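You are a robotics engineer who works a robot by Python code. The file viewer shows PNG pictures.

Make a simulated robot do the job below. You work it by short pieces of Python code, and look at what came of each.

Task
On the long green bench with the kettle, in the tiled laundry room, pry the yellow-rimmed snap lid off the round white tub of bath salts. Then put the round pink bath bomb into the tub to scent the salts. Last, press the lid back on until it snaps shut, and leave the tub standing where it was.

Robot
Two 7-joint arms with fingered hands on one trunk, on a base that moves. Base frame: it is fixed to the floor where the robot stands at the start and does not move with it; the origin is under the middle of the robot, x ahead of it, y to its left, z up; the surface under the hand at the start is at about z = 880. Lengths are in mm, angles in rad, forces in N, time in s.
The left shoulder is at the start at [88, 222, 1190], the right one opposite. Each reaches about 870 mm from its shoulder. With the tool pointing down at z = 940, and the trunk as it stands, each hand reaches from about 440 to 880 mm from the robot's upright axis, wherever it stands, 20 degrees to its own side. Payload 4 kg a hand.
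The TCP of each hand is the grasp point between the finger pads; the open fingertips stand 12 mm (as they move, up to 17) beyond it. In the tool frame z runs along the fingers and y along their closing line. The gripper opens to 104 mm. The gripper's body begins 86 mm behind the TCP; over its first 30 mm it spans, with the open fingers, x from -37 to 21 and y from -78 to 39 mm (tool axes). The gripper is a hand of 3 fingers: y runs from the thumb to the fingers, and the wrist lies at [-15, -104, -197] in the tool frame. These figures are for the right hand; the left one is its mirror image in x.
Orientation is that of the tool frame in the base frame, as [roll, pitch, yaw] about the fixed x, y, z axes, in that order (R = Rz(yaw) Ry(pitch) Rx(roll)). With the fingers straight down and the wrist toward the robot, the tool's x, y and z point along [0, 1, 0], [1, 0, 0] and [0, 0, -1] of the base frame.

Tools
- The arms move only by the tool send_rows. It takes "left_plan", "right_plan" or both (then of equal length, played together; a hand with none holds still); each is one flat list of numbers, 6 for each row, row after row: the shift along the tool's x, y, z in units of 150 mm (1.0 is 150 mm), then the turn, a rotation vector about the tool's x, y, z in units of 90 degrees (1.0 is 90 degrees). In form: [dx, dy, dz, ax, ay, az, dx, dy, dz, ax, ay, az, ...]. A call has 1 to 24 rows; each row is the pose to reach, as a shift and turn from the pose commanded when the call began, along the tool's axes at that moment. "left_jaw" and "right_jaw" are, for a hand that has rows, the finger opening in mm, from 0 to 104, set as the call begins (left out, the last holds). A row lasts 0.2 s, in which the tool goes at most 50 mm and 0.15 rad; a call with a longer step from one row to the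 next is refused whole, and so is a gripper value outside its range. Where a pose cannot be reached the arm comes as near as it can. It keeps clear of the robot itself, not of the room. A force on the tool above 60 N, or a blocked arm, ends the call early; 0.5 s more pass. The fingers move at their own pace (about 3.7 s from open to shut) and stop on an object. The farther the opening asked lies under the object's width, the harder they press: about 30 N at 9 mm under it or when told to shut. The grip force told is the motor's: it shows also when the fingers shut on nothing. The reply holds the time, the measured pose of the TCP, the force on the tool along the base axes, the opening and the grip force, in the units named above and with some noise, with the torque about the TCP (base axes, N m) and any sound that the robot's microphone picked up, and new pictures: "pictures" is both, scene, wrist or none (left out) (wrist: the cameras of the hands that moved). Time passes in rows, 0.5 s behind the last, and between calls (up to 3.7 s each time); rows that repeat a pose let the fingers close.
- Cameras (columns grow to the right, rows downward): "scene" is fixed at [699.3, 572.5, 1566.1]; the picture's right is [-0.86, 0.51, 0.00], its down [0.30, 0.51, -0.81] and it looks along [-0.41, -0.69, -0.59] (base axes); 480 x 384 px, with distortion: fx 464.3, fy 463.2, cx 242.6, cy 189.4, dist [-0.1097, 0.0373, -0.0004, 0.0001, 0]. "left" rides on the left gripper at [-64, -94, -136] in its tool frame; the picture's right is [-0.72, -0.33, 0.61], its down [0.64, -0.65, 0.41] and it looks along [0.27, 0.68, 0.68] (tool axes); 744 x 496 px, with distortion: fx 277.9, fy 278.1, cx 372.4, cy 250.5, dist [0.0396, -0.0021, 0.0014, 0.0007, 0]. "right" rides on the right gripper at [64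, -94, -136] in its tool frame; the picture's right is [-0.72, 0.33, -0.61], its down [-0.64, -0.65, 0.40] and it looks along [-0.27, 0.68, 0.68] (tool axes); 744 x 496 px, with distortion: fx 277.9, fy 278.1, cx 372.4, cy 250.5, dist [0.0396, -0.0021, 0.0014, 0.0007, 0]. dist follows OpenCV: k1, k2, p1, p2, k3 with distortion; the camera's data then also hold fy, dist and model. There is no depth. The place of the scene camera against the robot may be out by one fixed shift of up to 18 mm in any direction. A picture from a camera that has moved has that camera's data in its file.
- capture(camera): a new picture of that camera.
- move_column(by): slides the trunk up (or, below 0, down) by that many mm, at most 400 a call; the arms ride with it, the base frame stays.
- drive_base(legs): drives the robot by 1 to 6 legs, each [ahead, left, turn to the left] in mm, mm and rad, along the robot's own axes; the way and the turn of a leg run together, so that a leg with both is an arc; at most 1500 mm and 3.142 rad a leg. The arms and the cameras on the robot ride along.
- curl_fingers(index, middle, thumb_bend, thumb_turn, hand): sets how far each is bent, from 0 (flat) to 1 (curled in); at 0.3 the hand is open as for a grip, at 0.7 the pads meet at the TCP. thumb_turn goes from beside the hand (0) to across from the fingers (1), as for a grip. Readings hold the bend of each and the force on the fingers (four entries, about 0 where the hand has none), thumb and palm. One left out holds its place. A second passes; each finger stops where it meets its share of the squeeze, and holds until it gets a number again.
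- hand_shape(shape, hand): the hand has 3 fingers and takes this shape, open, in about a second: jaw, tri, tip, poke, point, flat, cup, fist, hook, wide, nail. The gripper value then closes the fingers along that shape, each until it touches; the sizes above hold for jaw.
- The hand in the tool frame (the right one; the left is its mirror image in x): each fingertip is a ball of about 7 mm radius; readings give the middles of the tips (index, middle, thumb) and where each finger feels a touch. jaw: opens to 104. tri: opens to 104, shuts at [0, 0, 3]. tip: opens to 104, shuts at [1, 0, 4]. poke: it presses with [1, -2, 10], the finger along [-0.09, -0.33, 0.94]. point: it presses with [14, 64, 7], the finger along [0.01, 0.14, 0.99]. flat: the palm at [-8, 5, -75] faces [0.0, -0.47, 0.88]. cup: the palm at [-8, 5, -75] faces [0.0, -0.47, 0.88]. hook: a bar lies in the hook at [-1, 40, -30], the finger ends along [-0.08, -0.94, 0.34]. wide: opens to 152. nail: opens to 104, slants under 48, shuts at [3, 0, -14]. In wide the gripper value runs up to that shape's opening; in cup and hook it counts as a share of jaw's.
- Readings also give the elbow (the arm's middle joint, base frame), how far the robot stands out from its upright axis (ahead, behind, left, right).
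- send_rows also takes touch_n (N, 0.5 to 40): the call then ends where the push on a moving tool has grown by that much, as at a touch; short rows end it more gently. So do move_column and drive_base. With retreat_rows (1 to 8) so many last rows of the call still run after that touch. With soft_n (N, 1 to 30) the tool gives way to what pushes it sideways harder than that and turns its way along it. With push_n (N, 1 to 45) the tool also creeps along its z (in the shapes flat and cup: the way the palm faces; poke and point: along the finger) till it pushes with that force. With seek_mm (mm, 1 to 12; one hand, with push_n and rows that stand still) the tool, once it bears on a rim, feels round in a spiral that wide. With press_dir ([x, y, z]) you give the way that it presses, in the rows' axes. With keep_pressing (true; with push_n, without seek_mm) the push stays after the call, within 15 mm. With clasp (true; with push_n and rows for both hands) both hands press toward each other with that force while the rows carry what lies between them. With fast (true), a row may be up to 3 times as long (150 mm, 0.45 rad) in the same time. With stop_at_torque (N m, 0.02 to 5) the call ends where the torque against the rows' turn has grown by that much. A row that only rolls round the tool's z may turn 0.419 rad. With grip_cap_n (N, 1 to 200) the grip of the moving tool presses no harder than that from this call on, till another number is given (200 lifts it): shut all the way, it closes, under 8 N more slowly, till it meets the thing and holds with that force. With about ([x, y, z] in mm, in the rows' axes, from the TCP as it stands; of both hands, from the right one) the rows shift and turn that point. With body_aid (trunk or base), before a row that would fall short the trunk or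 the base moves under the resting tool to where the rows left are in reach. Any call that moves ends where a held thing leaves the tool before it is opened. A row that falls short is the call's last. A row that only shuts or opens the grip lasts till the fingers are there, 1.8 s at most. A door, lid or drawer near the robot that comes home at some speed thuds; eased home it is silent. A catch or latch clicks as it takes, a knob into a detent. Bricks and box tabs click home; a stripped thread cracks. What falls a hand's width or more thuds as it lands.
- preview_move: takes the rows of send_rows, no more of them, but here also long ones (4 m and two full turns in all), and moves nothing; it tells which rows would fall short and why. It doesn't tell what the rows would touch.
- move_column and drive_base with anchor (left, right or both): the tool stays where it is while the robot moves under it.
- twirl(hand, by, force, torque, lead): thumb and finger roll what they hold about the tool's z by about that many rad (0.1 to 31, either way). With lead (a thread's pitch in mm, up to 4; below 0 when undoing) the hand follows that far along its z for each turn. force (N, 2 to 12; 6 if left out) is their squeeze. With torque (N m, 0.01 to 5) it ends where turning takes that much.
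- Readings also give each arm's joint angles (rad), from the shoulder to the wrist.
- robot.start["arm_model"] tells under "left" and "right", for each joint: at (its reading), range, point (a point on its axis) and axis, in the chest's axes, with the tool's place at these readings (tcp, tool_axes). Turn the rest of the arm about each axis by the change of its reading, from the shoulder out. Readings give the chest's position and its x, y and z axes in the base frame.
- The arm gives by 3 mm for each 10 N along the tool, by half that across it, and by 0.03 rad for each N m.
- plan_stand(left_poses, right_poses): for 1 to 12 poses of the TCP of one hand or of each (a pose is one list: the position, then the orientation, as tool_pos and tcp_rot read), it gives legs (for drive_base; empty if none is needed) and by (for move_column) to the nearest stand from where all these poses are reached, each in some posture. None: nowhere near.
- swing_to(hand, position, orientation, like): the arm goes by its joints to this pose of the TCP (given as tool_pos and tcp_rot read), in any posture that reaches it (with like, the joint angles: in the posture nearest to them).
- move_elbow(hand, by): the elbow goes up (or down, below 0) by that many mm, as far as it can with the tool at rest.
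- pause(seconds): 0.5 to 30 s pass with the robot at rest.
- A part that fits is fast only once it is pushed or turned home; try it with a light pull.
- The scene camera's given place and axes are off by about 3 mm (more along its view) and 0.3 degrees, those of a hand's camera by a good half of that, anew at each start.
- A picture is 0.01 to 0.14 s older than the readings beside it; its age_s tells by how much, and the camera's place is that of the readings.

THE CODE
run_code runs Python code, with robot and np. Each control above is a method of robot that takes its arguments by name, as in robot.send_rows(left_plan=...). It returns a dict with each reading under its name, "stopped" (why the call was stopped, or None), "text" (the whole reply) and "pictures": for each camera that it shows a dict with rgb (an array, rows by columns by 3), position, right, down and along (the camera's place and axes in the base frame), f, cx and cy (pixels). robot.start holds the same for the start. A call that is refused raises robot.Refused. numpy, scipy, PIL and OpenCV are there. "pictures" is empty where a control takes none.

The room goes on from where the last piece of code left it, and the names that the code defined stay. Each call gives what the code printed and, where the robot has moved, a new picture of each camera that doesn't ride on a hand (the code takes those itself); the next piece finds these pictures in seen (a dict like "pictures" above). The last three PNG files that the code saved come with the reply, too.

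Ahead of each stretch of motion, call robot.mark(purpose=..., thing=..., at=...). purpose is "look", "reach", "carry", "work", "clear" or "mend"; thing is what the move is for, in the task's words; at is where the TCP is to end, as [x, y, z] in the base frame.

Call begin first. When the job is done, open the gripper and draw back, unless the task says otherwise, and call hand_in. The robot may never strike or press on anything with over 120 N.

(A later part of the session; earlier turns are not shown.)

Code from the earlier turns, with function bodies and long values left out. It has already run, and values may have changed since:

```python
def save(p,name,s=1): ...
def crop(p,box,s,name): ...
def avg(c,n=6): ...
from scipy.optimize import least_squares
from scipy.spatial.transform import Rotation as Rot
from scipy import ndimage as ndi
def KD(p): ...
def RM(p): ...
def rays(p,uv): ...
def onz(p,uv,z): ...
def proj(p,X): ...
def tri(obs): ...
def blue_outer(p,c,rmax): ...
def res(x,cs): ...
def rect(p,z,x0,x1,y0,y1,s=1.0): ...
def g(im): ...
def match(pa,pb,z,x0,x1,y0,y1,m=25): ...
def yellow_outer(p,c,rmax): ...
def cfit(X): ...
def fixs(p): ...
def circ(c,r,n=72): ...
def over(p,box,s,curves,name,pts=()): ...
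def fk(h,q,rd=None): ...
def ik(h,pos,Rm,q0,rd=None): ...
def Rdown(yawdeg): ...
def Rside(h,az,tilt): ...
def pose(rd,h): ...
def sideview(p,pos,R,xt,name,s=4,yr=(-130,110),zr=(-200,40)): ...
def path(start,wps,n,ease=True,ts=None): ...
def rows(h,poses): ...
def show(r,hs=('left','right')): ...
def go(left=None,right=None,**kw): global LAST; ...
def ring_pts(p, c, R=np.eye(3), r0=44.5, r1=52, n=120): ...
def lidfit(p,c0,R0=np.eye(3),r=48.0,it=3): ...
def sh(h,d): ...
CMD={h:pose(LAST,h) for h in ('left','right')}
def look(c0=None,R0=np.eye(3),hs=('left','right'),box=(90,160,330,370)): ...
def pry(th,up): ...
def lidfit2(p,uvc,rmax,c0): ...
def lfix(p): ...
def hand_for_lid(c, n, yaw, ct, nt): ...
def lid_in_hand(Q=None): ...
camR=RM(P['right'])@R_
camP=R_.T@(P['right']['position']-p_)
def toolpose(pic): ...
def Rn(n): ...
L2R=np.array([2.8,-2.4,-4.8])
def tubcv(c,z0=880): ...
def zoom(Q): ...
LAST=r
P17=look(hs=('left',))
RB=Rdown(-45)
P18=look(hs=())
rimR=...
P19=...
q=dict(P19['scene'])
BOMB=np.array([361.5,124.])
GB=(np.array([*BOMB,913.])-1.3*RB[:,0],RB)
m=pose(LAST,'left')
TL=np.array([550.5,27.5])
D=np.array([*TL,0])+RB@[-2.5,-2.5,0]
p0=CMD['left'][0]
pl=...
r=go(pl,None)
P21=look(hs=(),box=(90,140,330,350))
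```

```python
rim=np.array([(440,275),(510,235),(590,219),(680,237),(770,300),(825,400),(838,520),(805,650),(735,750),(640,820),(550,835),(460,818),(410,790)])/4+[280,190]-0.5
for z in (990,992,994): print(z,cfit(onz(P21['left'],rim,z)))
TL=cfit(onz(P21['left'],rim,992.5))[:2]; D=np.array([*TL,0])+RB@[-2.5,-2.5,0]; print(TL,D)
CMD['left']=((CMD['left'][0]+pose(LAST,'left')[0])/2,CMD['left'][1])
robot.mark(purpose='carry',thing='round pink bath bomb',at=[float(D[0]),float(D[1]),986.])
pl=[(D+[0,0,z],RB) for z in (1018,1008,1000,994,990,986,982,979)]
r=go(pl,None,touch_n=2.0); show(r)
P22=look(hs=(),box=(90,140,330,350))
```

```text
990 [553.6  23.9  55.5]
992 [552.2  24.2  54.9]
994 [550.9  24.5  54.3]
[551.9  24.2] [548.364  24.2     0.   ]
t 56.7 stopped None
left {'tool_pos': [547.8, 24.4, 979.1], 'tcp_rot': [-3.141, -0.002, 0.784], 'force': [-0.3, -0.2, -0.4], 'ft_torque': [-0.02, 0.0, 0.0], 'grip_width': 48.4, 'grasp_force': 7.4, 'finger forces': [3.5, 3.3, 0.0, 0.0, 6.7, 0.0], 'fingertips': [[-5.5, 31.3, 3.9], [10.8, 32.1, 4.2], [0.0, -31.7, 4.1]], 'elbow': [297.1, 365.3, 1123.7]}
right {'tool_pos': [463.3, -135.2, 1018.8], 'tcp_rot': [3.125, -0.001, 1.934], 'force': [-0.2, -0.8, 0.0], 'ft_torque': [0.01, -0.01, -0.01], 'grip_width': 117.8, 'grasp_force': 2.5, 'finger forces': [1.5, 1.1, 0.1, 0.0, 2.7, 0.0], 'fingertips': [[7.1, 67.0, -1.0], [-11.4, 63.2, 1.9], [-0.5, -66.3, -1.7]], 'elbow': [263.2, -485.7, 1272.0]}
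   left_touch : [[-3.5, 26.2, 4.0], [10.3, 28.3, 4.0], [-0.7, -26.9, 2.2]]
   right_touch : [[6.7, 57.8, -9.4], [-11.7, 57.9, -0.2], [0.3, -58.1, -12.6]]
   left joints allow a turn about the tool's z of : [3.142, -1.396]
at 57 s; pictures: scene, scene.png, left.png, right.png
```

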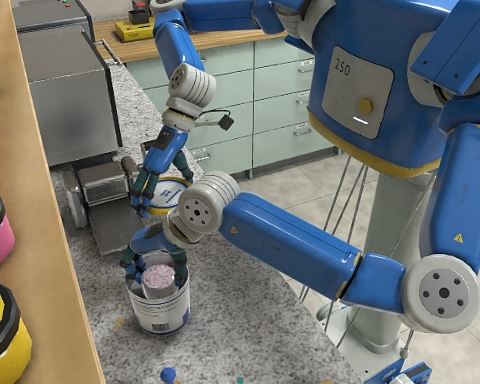

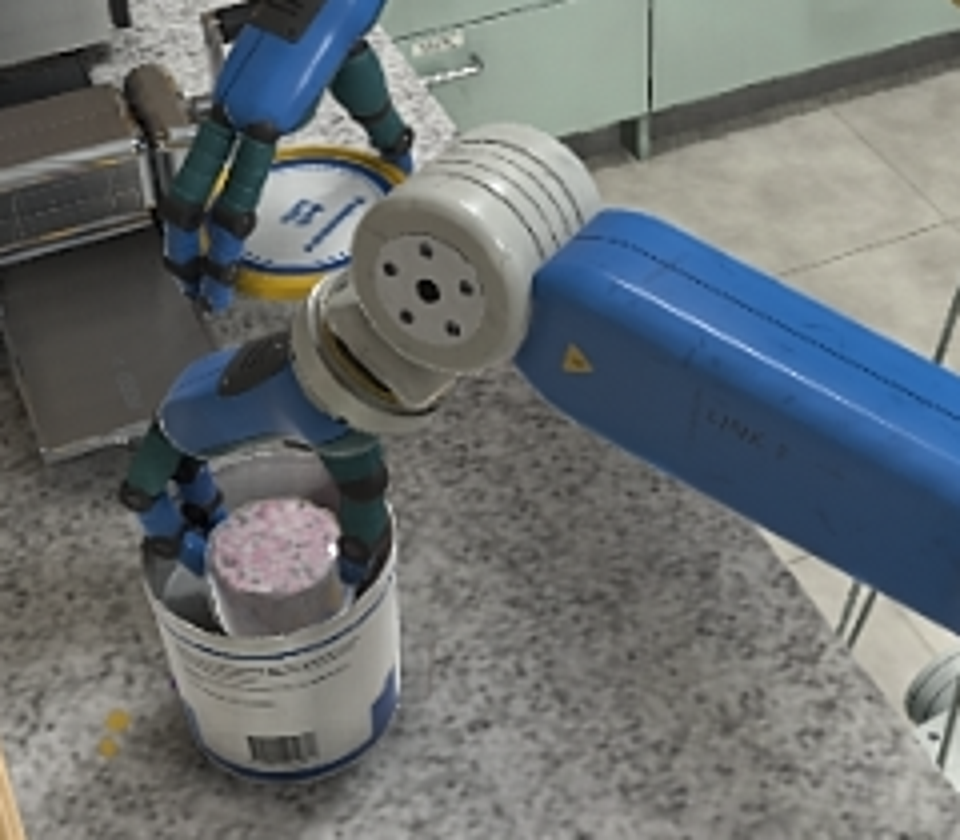

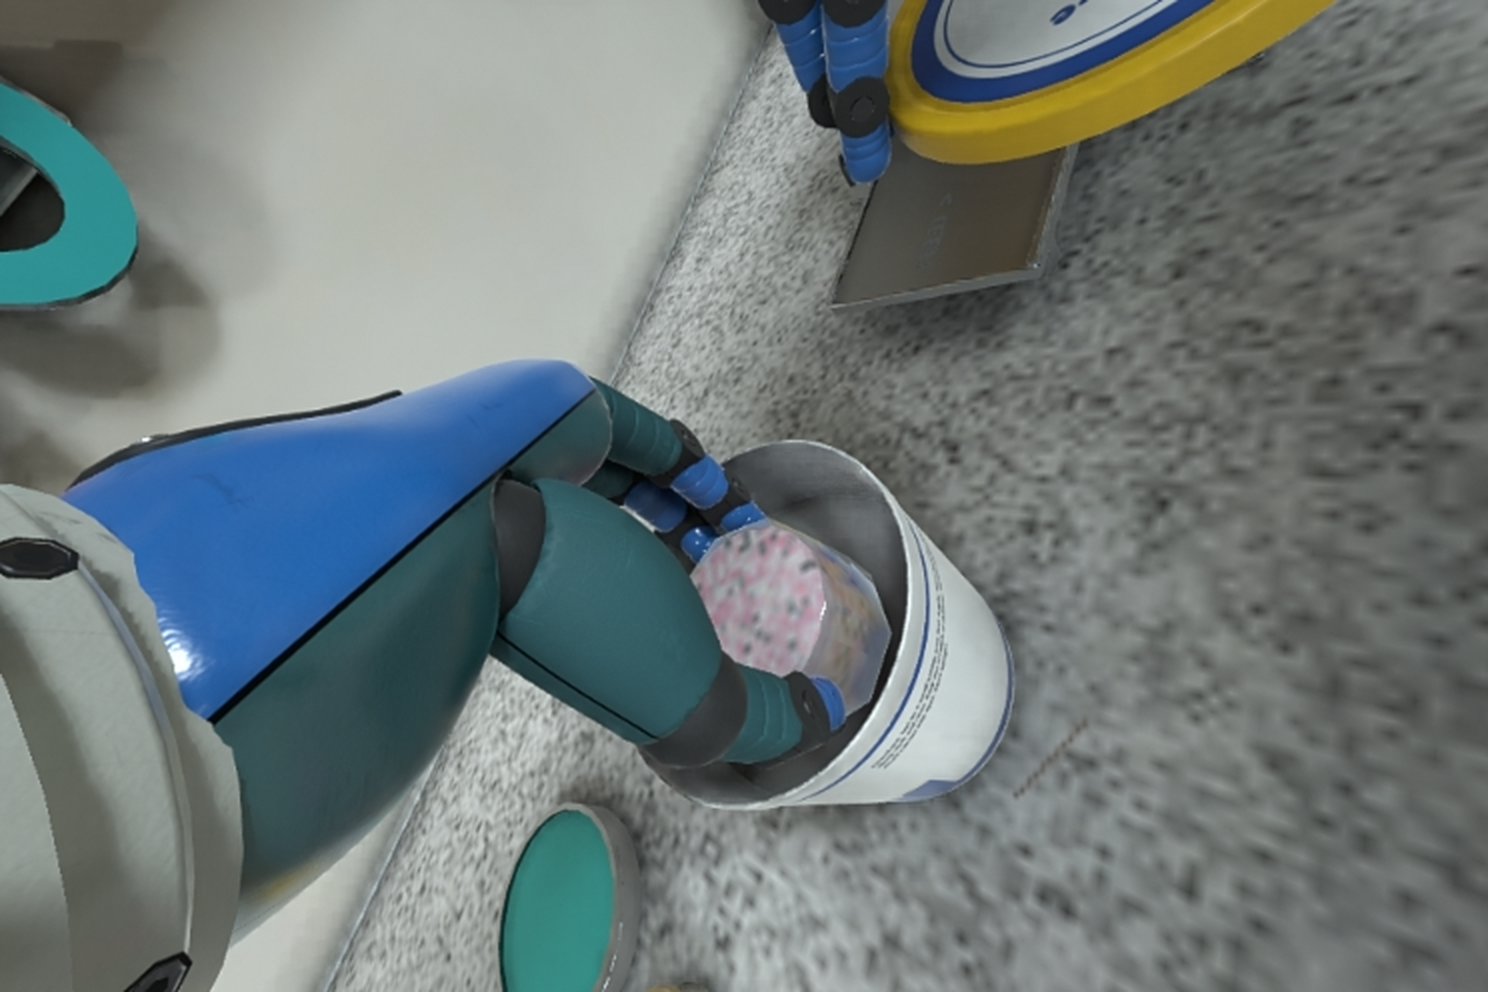

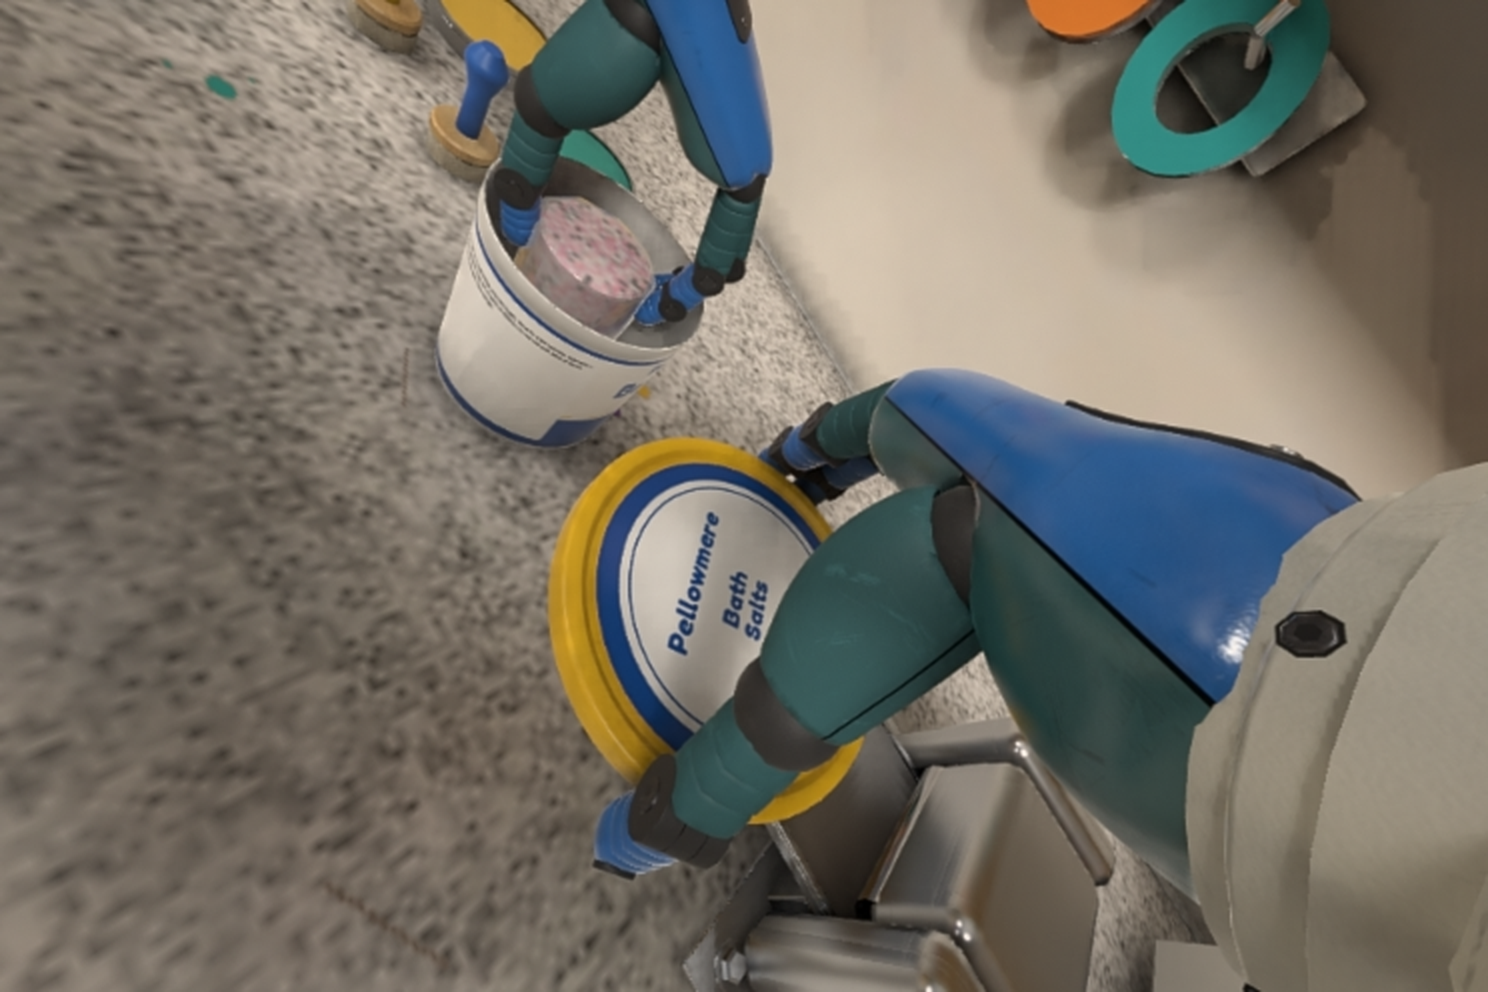

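```python
robot.mark(purpose='carry',thing='round pink bath bomb',at=[float(D[0]),float(D[1]),970.])
pl=[(D+RB@[0,-1,0]+[0,0,z],RB) for z in (977,975,973,971,969,967)]
r=go(pl,None,touch_n=2.0); show(r,['left'])
P23=look(hs=(),box=(90,140,330,350))
crop(P23['right'],(200,40,400,240),5,'a.png'); crop(P23['scene'],(105,225,215,345),8,'b.png'); crop(P23['left'],(290,190,520,420),4,'c.png')
```

```text
t 58.1 stopped stopped in row 4 (left hand): the force on the tool changed by as much as was asked; the commanded pose now lies on the row's line, as far along as the tool got
left {'tool_pos': [546.7, 23.9, 976.2], 'tcp_rot': [-3.141, 0.0, 0.784], 'force': [0.1, -0.8, -0.8], 'ft_torque': [-0.01, 0.06, -0.03], 'grip_width': 48.4, 'grasp_force': 7.4, 'finger forces': [3.4, 4.0, 0.0, 0.0, 7.6, 0.0], 'fingertips': [[-5.5, 31.3, 3.9], [10.8, 32.1, 4.2], [0.0, -31.7, 4.1]], 'elbow': [294.5, 366.4, 1120.1]}
   left_touch : [[-4.1, 25.6, 4.1], [10.6, 27.4, 4.4], [-0.2, -27.1, 2.8]]
   right_touch : [[7.2, 58.1, -9.8], [-10.7, 58.2, -0.3], [-0.1, -57.6, -11.6]]
   left joints allow a turn about the tool's z of : [3.142, -1.396]
   stopped in row 4 (left hand) : the force on the tool changed by as much as was asked; the commanded pose now lies on the row's line, as far along as the tool got
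at 58 s; pictures: scene, a.png, b.png, c.png
```

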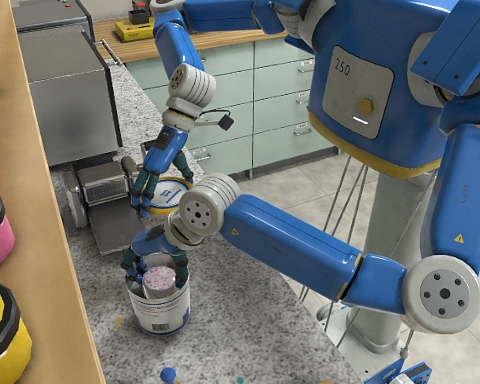

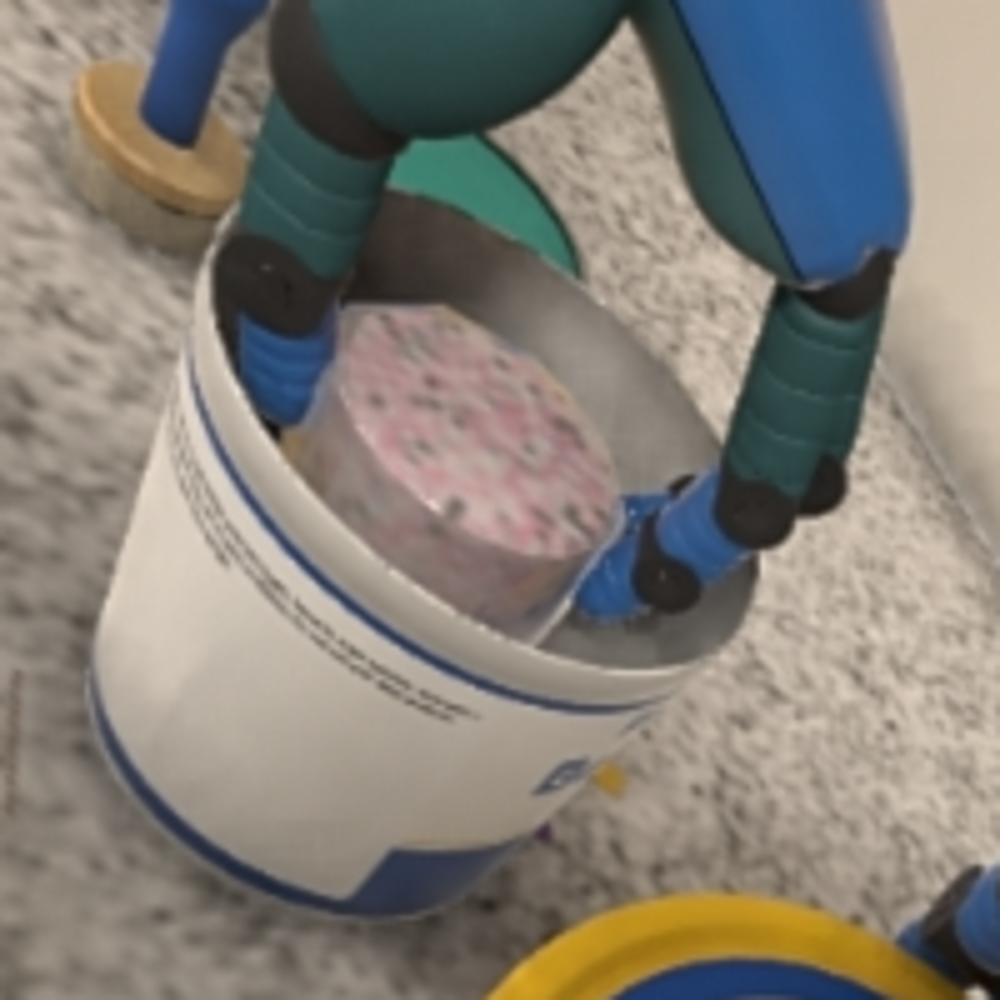

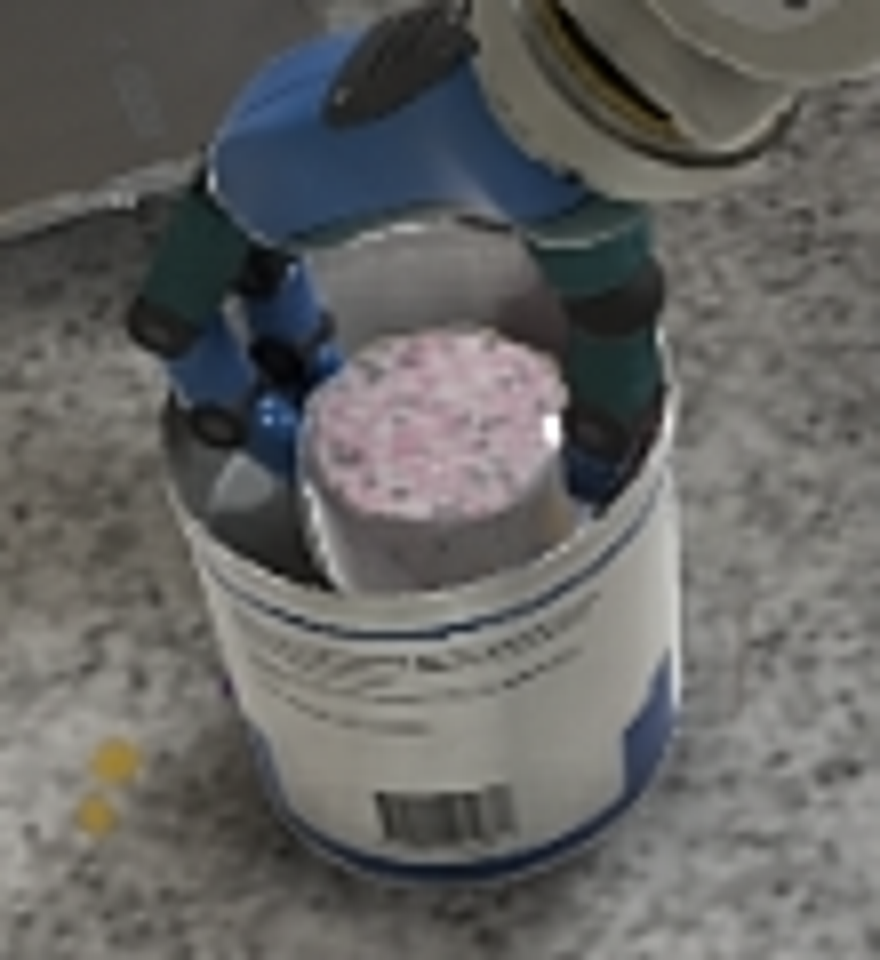

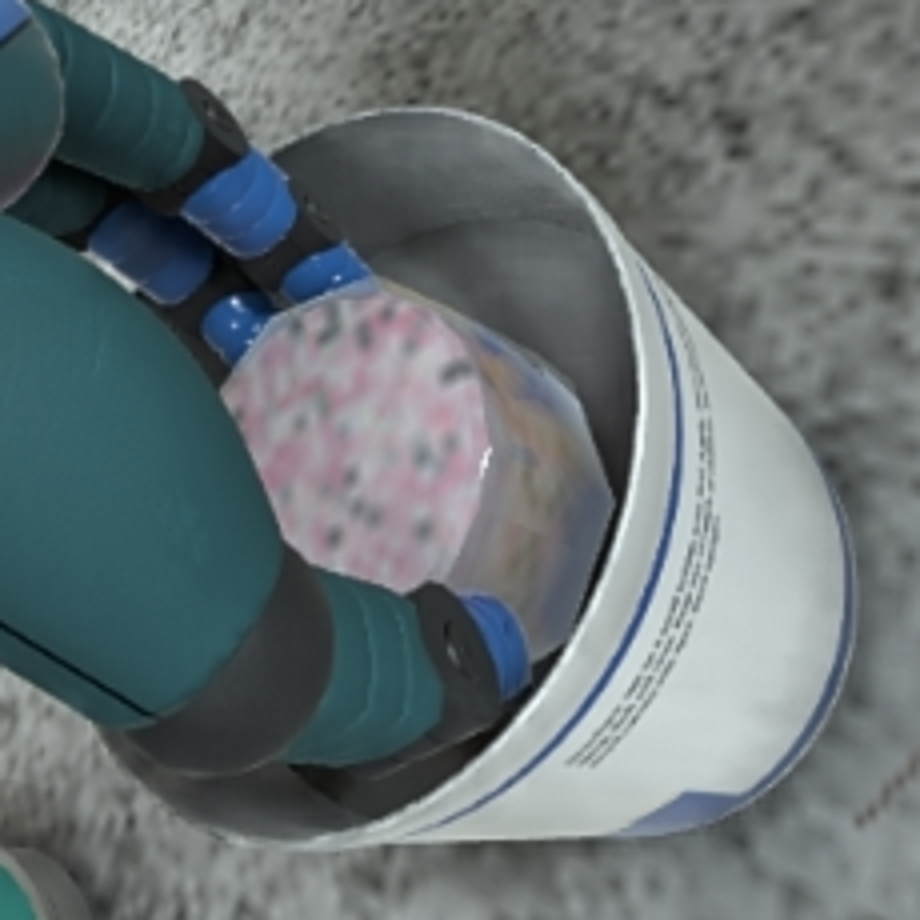

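```python
AWAY=np.array([480,235,1085.])
robot.mark(purpose='clear',thing='round pink bath bomb',at=[float(v) for v in AWAY])
p0=CMD['left'][0]
pl=[(p0,RB)]*2+[(p0+[0,0,3],RB)]+path((p0+[0,0,3],RB),[(p0+[0,0,40],RB),(p0+[-15,50,85],RB),(AWAY,RB)],12,ts=[0,0.28,0.52,1])
r=go(pl,None,left_jaw=61); show(r)
P24=look(hs=(),box=(90,140,330,350)); f,cc,nc=lid_in_hand(P24)
```

```text
t 62.1 stopped None
left {'tool_pos': [478.5, 234.8, 1083.2], 'tcp_rot': [3.14, 0.0, 0.784], 'force': [-0.5, 0.4, -0.4], 'ft_torque': [0.03, 0.0, -0.02], 'grip_width': 60.9, 'grasp_force': 0.0, 'finger forces': [0.0, 0.0, 0.0, 0.0, 0.0, 0.0], 'fingertips': [[-5.8, 37.2, 4.5], [10.6, 38.5, 4.4], [0.4, -39.9, 1.8]], 'elbow': [167.7, 517.3, 1206.8]}
right {'tool_pos': [463.2, -132.5, 1018.2], 'tcp_rot': [3.125, 0.001, 1.934], 'force': [0.3, -0.8, -0.5], 'ft_torque': [-0.01, 0.01, -0.03], 'grip_width': 117.8, 'grasp_force': 2.2, 'finger forces': [1.4, 1.1, 0.1, 0.0, 2.8, 0.2], 'fingertips': [[7.1, 67.0, -1.0], [-11.4, 63.2, 1.9], [-0.5, -66.3, -1.7]], 'elbow': [263.2, -485.7, 1272.0]}
   right_touch : [[7.2, 58.0, -9.4], [-10.4, 57.8, 0.7], [-0.1, -57.5, -11.8]]
   left joints allow a turn about the tool's z of : [3.316, -2.443]
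lid world (array([ 463.655, -134.108, 1027.022]), array([0.006, 0.018, 1.   ]), 57, 0.050723448680201955) 
  camera frame [  0.005  30.557 168.423] [ 0.612 -0.431 -0.663] tool [-1.674  0.    -8.822] [ 0.014  0.029 -0.999]
at 63 s; pictures: scene, scene.png, left.png, right.png
```

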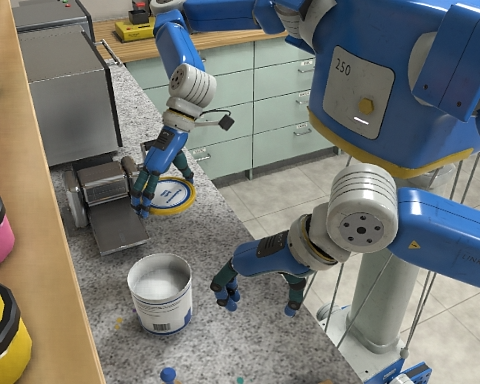

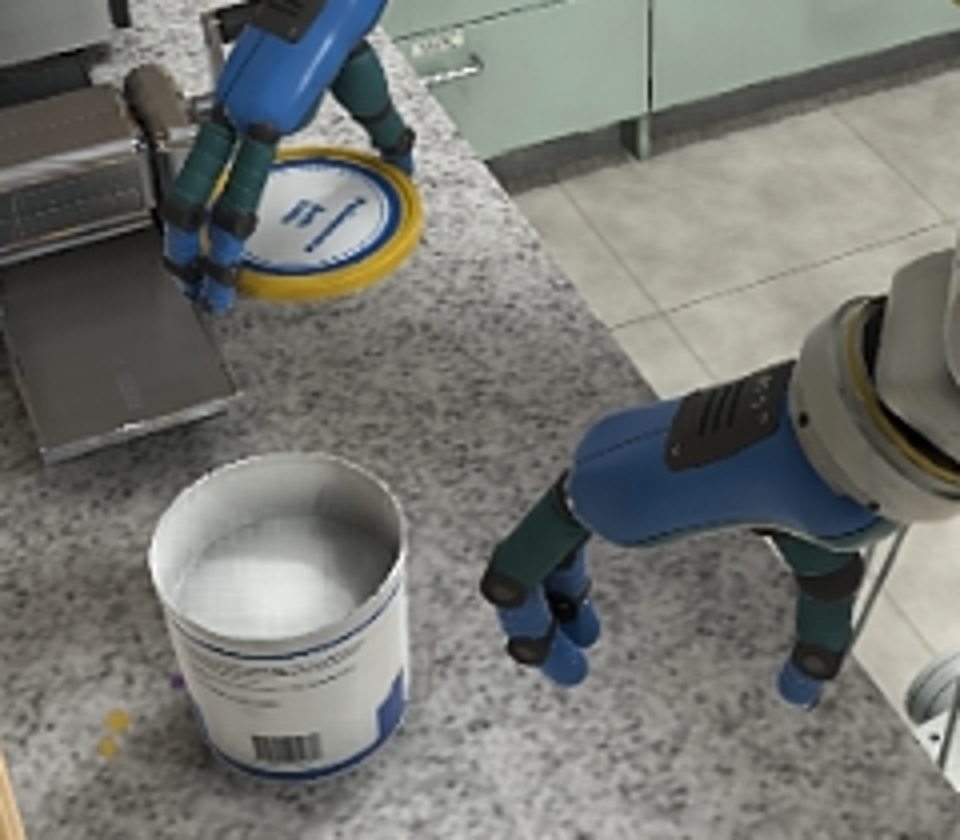

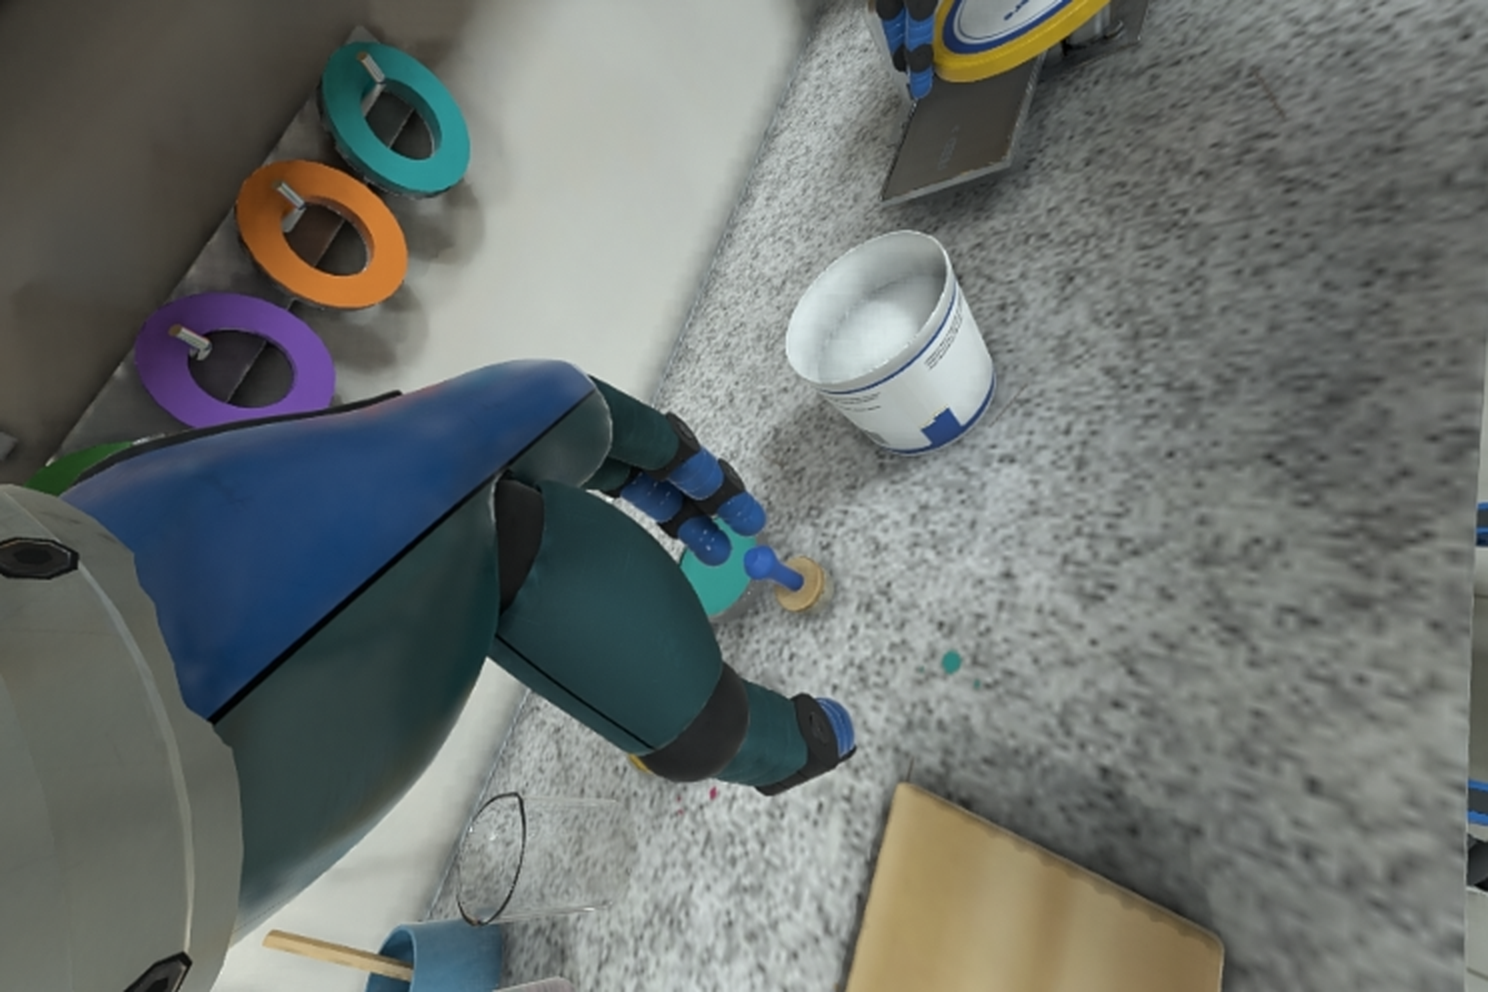

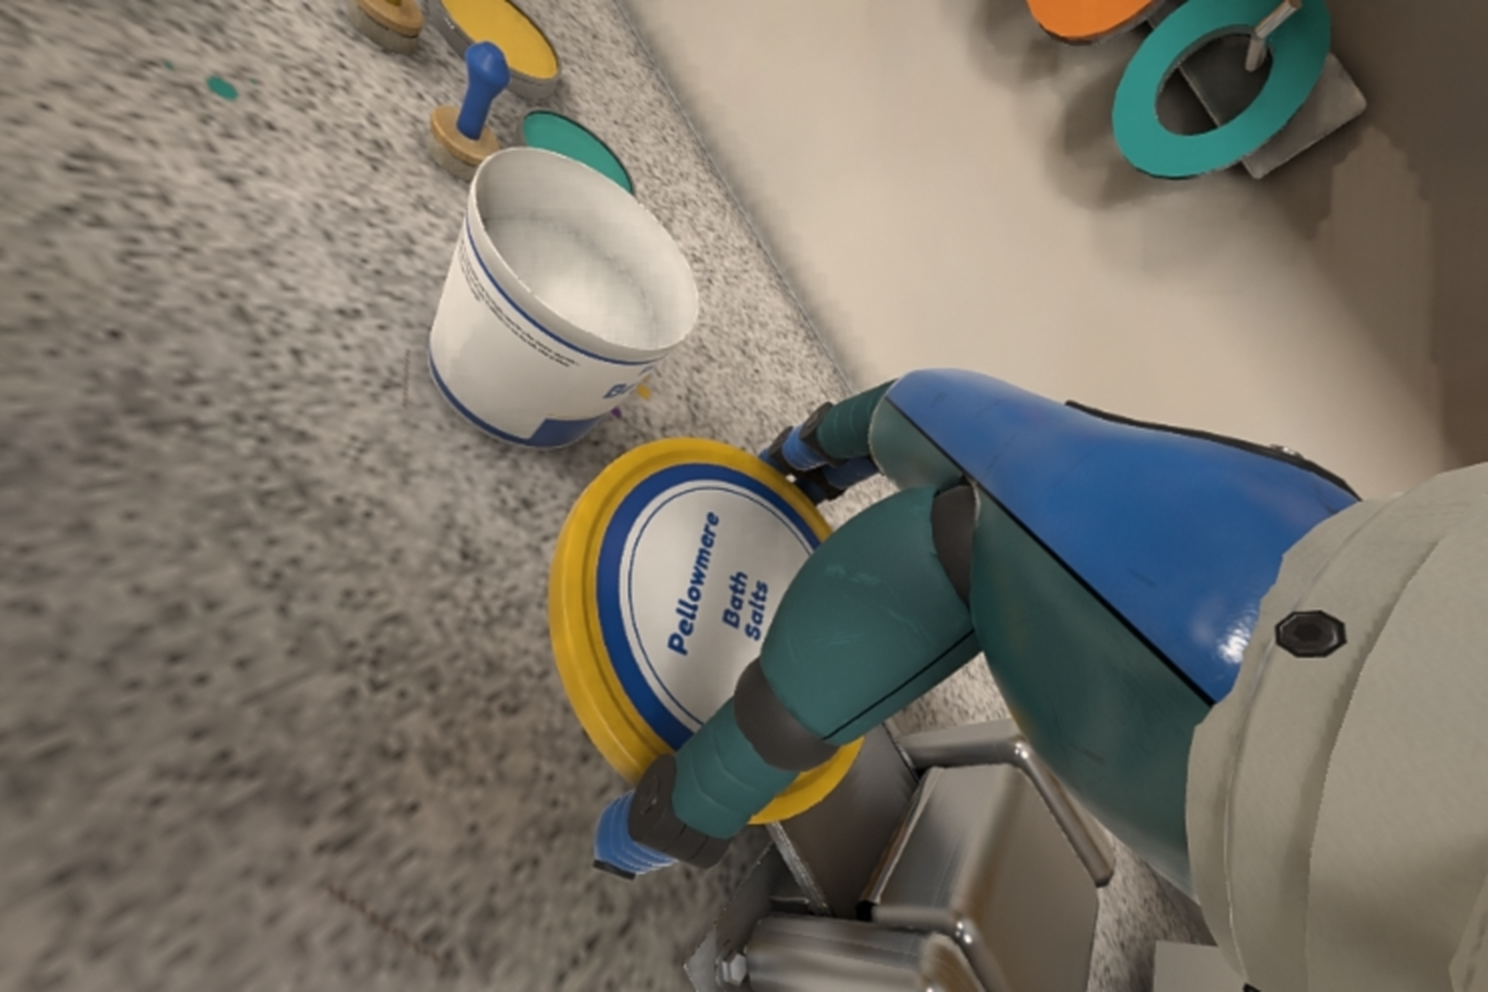

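```python
def band_pts(p,c,zs,n=120):
    # middle of the thin blue band below the tub's rim
    im=p['rgb'].astype(float); s=(im[...,2]-im[...,0])/(im.sum(2)+30); pts=[]
    for a in np.linspace(0,2*np.pi,n,endpoint=False):
        u=np.array([np.cos(a),np.sin(a),0]); v=p['position']-(np.array([*c,975])+54*u); v[2]=0
        if u@v/np.linalg.norm(v)<0.3: continue
        X=np.array([*c,0])+53.7*u+np.outer(zs,[0,0,1]); uv=proj(p,X)
        val=ndi.map_coordinates(s,[uv[:,1],uv[:,0]],order=1); val=val-np.median(val); i=val.argmax()
        if val[i]<0.035 or i<3 or i>len(val)-4: continue
        w=np.clip(val-val[i]/2,0,None); pts.append((uv*w[:,None]).sum(0)/w.sum())
    return np.array(pts)
zs=np.arange(960,995,0.25)
def sfix(p): q=dict(p); q['position']=p['position']+np.array([9.6,-5.5,0]); return q
for nm,Q in (('17',P17),('18',P18),('19',P19),('21',P21),('24',P24)):
    for c,pp,z in (('scene',sfix(Q['scene']),976),('right',Q['right'],975),('left',Q['left'],980)):
        e=band_pts(pp,[551,25],zs)
        if len(e)<12: continue
        X=onz(pp,e,z); s=least_squares(lambda x:np.linalg.norm(X[:,:2]-x,axis=1)-53.7,[551,25],loss='cauchy',f_scale=0.4); print(nm,c,len(e),s.x.round(1),np.median(abs(s.fun)).round(2))
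rimR2=np.array([(522,147),(485,160),(470,200),(495,260),(555,318),(632,352),(684,338),(698,298),(675,240),(615,180),(565,154)])/2-.25
print(cfit(onz(P18['right'],rimR,988)),cfit(onz(P18['right'],rimR2,988)))
```

```text
17 scene 17 [549.9  27.8] 1.31
17 right 18 [554.2  25.6] 0.04
17 left 32 [549.5  29.7] 0.09
18 scene 15 [554.   23.2] 0.11
18 right 34 [552.4  23.7] 0.09
18 left 37 [551.8  27.2] 0.07
19 scene 24 [554.3  23.1] 0.1
19 right 32 [552.5  23.7] 0.06
19 left 38 [550.1  22.9] 7.6
21 scene 23 [554.1  23.2] 0.1
21 right 34 [552.3  23.7] 0.09
21 left 20 [552.   24.2] 0.03
24 scene 25 [550.8  25. ] 0.21
24 right 35 [548.8  24.9] 0.07
24 left 38 [547.9  26.9] 0.07
[549.8  22.1  54.6] [547.   23.6  54.8]
at 63 s; pictures: none, as the robot has not moved
```

```python
CT=camP+camR.T@cc; NT=camR.T@nc; print(CT,NT)
TC=np.array([549.8,26.0]); UP=np.array([0.004,0.002,1]); UP/=np.linalg.norm(UP)
H=hand_for_lid([*TC,1005],UP,21,CT,NT)
robot.mark(purpose='carry',thing='yellow-rimmed snap lid',at=[float(H[0][0]),float(H[0][1]),981.])
CMD['right']=((CMD['right'][0]+toolpose(P24['right'])[0])/2,toolpose(P24['right'])[1])
CMD['right']=(CMD['right'][0],Rot.from_matrix(CMD['right'][1]).as_matrix())
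pr=path(CMD['right'],[(H[0]+[-8,-14,16],H[1]),H],10,ts=[0,0.8,1])
r=go(None,pr); show(r,['right'])
P25=look(hs=()); f,cc,nc=lid_in_hand(P25)
def tubfit(Q):
    out={}
    for c,pp,z in (('scene',sfix(Q['scene']),976),('right',Q['right'],975),('left',Q['left'],980)):
        e=band_pts(pp,[550,26],np.arange(962,988,0.25))
        if len(e)<8: continue
        X=onz(pp,e,z); s=least_squares(lambda x:np.linalg.norm(X[:,:2]-x,axis=1)-53.7,[550,26],loss='cauchy',f_scale=0.4); print('tub',c,len(e),s.x.round(1),np.median(abs(s.fun)).round(2)); out[c]=s.x
    return out
tf=tubfit(P25); print('left lid',lidfit(P25['left'],f[0]-L2R))
e=ring_pts(sfix(P25['scene']),f[0],r0=42,r1=56); print('scene lid',cfit(onz(sfix(P25['scene']),e,f[0][2]+1.5)),'P17:',cfit(onz(sfix(P17['scene']),ring_pts(sfix(P17['scene']),[553.7,25.6,1005],r0=42,r1=56),1006.5)))
crop(P25['right'],(220,175,460,460),4,'a.png'); crop(P25['left'],(340,50,520,240),5,'b.png'); crop(P25['scene'],(105,215,215,345),8,'c.png')
```

```text
[-1.197  0.9   -7.024] [ 0.015  0.027 -0.999]
t 65.6 stopped None
right {'tool_pos': [548.2, 27.2, 995.5], 'tcp_rot': [3.12, -0.011, 1.934], 'force': [1.5, 0.0, -0.4], 'ft_torque': [0.01, 0.02, 0.0], 'grip_width': 117.8, 'grasp_force': 2.9, 'finger forces': [1.3, 1.1, 0.1, 0.0, 2.7, 0.0], 'fingertips': [[7.1, 67.0, -1.0], [-11.4, 63.2, 1.9], [-0.5, -66.3, -1.7]], 'elbow': [367.6, -339.5, 1215.5]}
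   right_touch : [[8.1, 57.6, -9.4], [-11.1, 58.0, -0.4], [0.3, -58.0, -12.5]]
   right joints allow a turn about the tool's z of : [5.411, -0.698]
lid world (array([ 549.344,   25.487, 1005.054]), array([0.005, 0.001, 1.   ]), 59, 0.047965243503838906) 
  camera frame [ -0.115  30.6   168.768] [ 0.613 -0.429 -0.663] tool [-1.902  0.667 -9.563] [ 0.011  0.026 -1.   ]
tub scene 31 [550.7  25. ] 0.13
tub right 21 [551.3  26.4] 0.05
tub left 37 [547.8  26.9] 0.06
left lid (array([ 545.559,   27.068, 1011.918]), array([-0.006, -0.001,  1.   ]), 81, 0.07954913751152759)
scene lid [549.1  24.9  47.4] P17: [554.1  24.3  47.9]
at 66 s; pictures: scene, a.png, b.png, c.png
```

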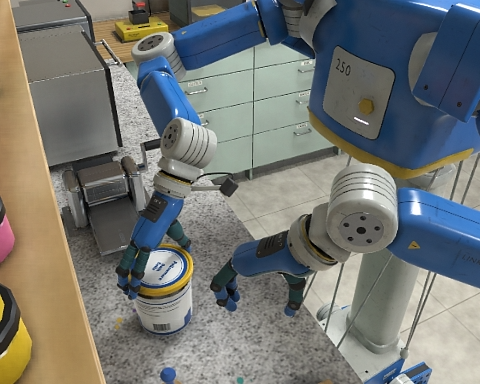

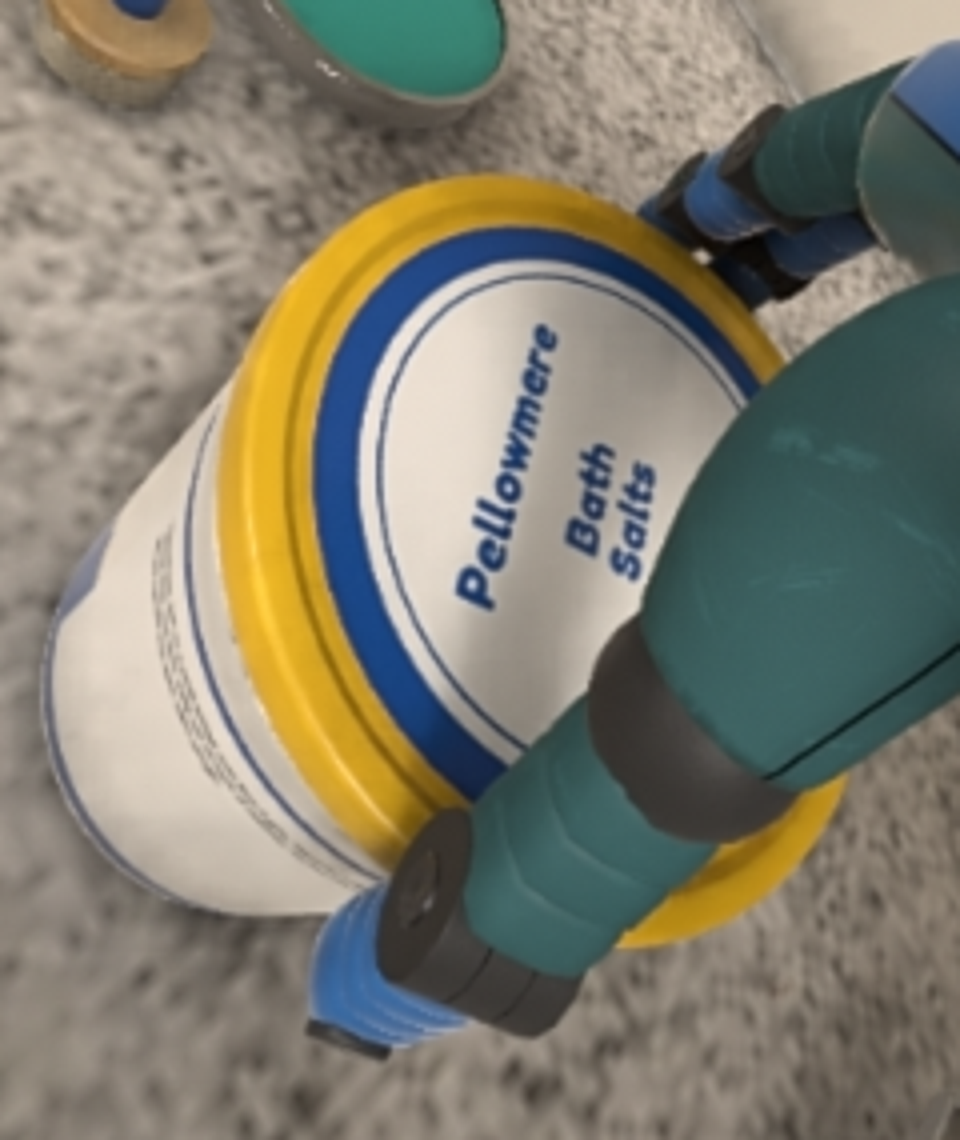

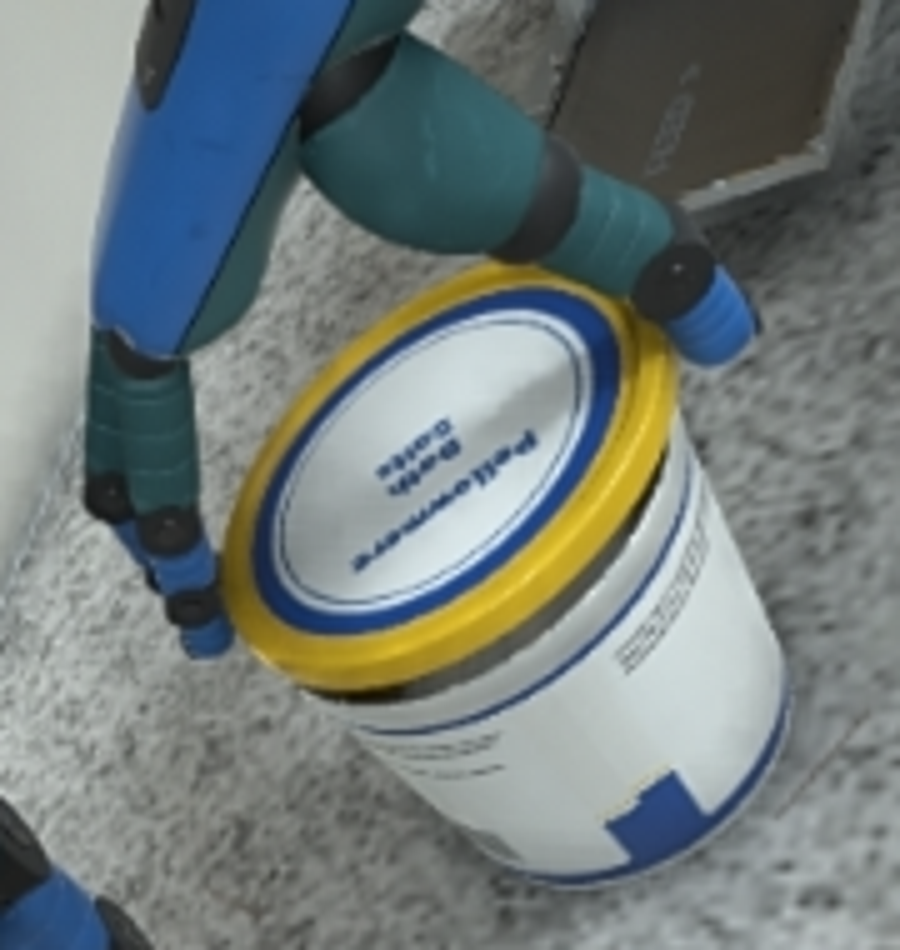

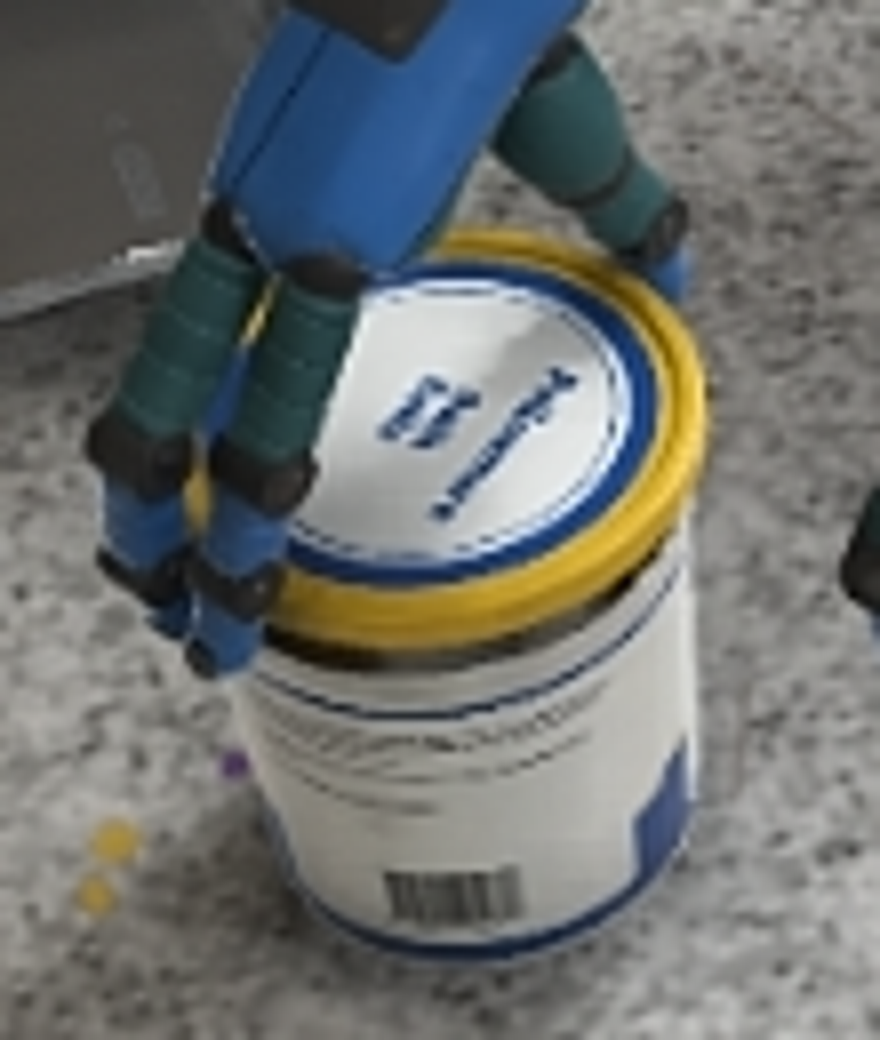

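```python
p0,R0=CMD['right']
pr=[(p0+[1.5,0.8,-d],R0) for d in (4,8,12,15,17,19)]
robot.mark(purpose='carry',thing='yellow-rimmed snap lid',at=[float(v) for v in pr[-2][0]])
r=go(None,pr,touch_n=3); show(r,['right'])
P26=look(hs=()); f,cc,nc=lid_in_hand(P26); tf=tubfit(P26); print('left lid',lidfit(P26['left'],f[0]-L2R))
def zoom2(Q): crop(Q['right'],(220,175,460,460),4,'a.png'); crop(Q['left'],(340,50,520,240),5,'b.png'); crop(Q['scene'],(105,215,215,345),8,'c.png')
zoom2(P26)
```

```text
t 68.2 stopped stopped in row 6 (right hand): the force on the tool changed by as much as was asked; the commanded pose now lies on the row's line, as far along as the tool got
right {'tool_pos': [548.9, 28.4, 979.5], 'tcp_rot': [3.12, -0.012, 1.934], 'force': [-0.7, -0.2, 0.9], 'ft_torque': [-0.01, 0.02, -0.01], 'grip_width': 118.1, 'grasp_force': 2.4, 'finger forces': [1.7, 1.2, 0.0, 0.0, 2.7, 0.0], 'fingertips': [[7.1, 67.0, -1.0], [-11.4, 63.2, 1.9], [-0.1, -66.1, -2.7]], 'elbow': [366.2, -335.4, 1211.6]}
   right_touch : [[6.9, 58.2, -10.1], [-10.3, 58.4, -1.5], [-0.1, -58.2, -13.4]]
   right joints allow a turn about the tool's z of : [5.934, -0.698]
   stopped in row 6 (right hand) : the force on the tool changed by as much as was asked; the commanded pose now lies on the row's line, as far along as the tool got
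lid world (array([550.989,  25.954, 990.228]), array([0.001, 0.002, 1.   ]), 54, 0.044048111853786764) 
  camera frame [  0.216  30.116 168.438] [ 0.611 -0.429 -0.665] tool [ -2.9     1.316 -10.738] [ 0.014  0.023 -1.   ]
tub scene 12 [550.7  26.1] 0.19
tub right 11 [547.2  26.5] 0.05
tub left 32 [547.7  27. ] 0.1
left lid (array([547.447,  27.677, 996.768]), array([-0.006,  0.   ,  1.   ]), 73, 0.0896970583387926)
at 69 s; pictures: scene, a.png, b.png, c.png
```

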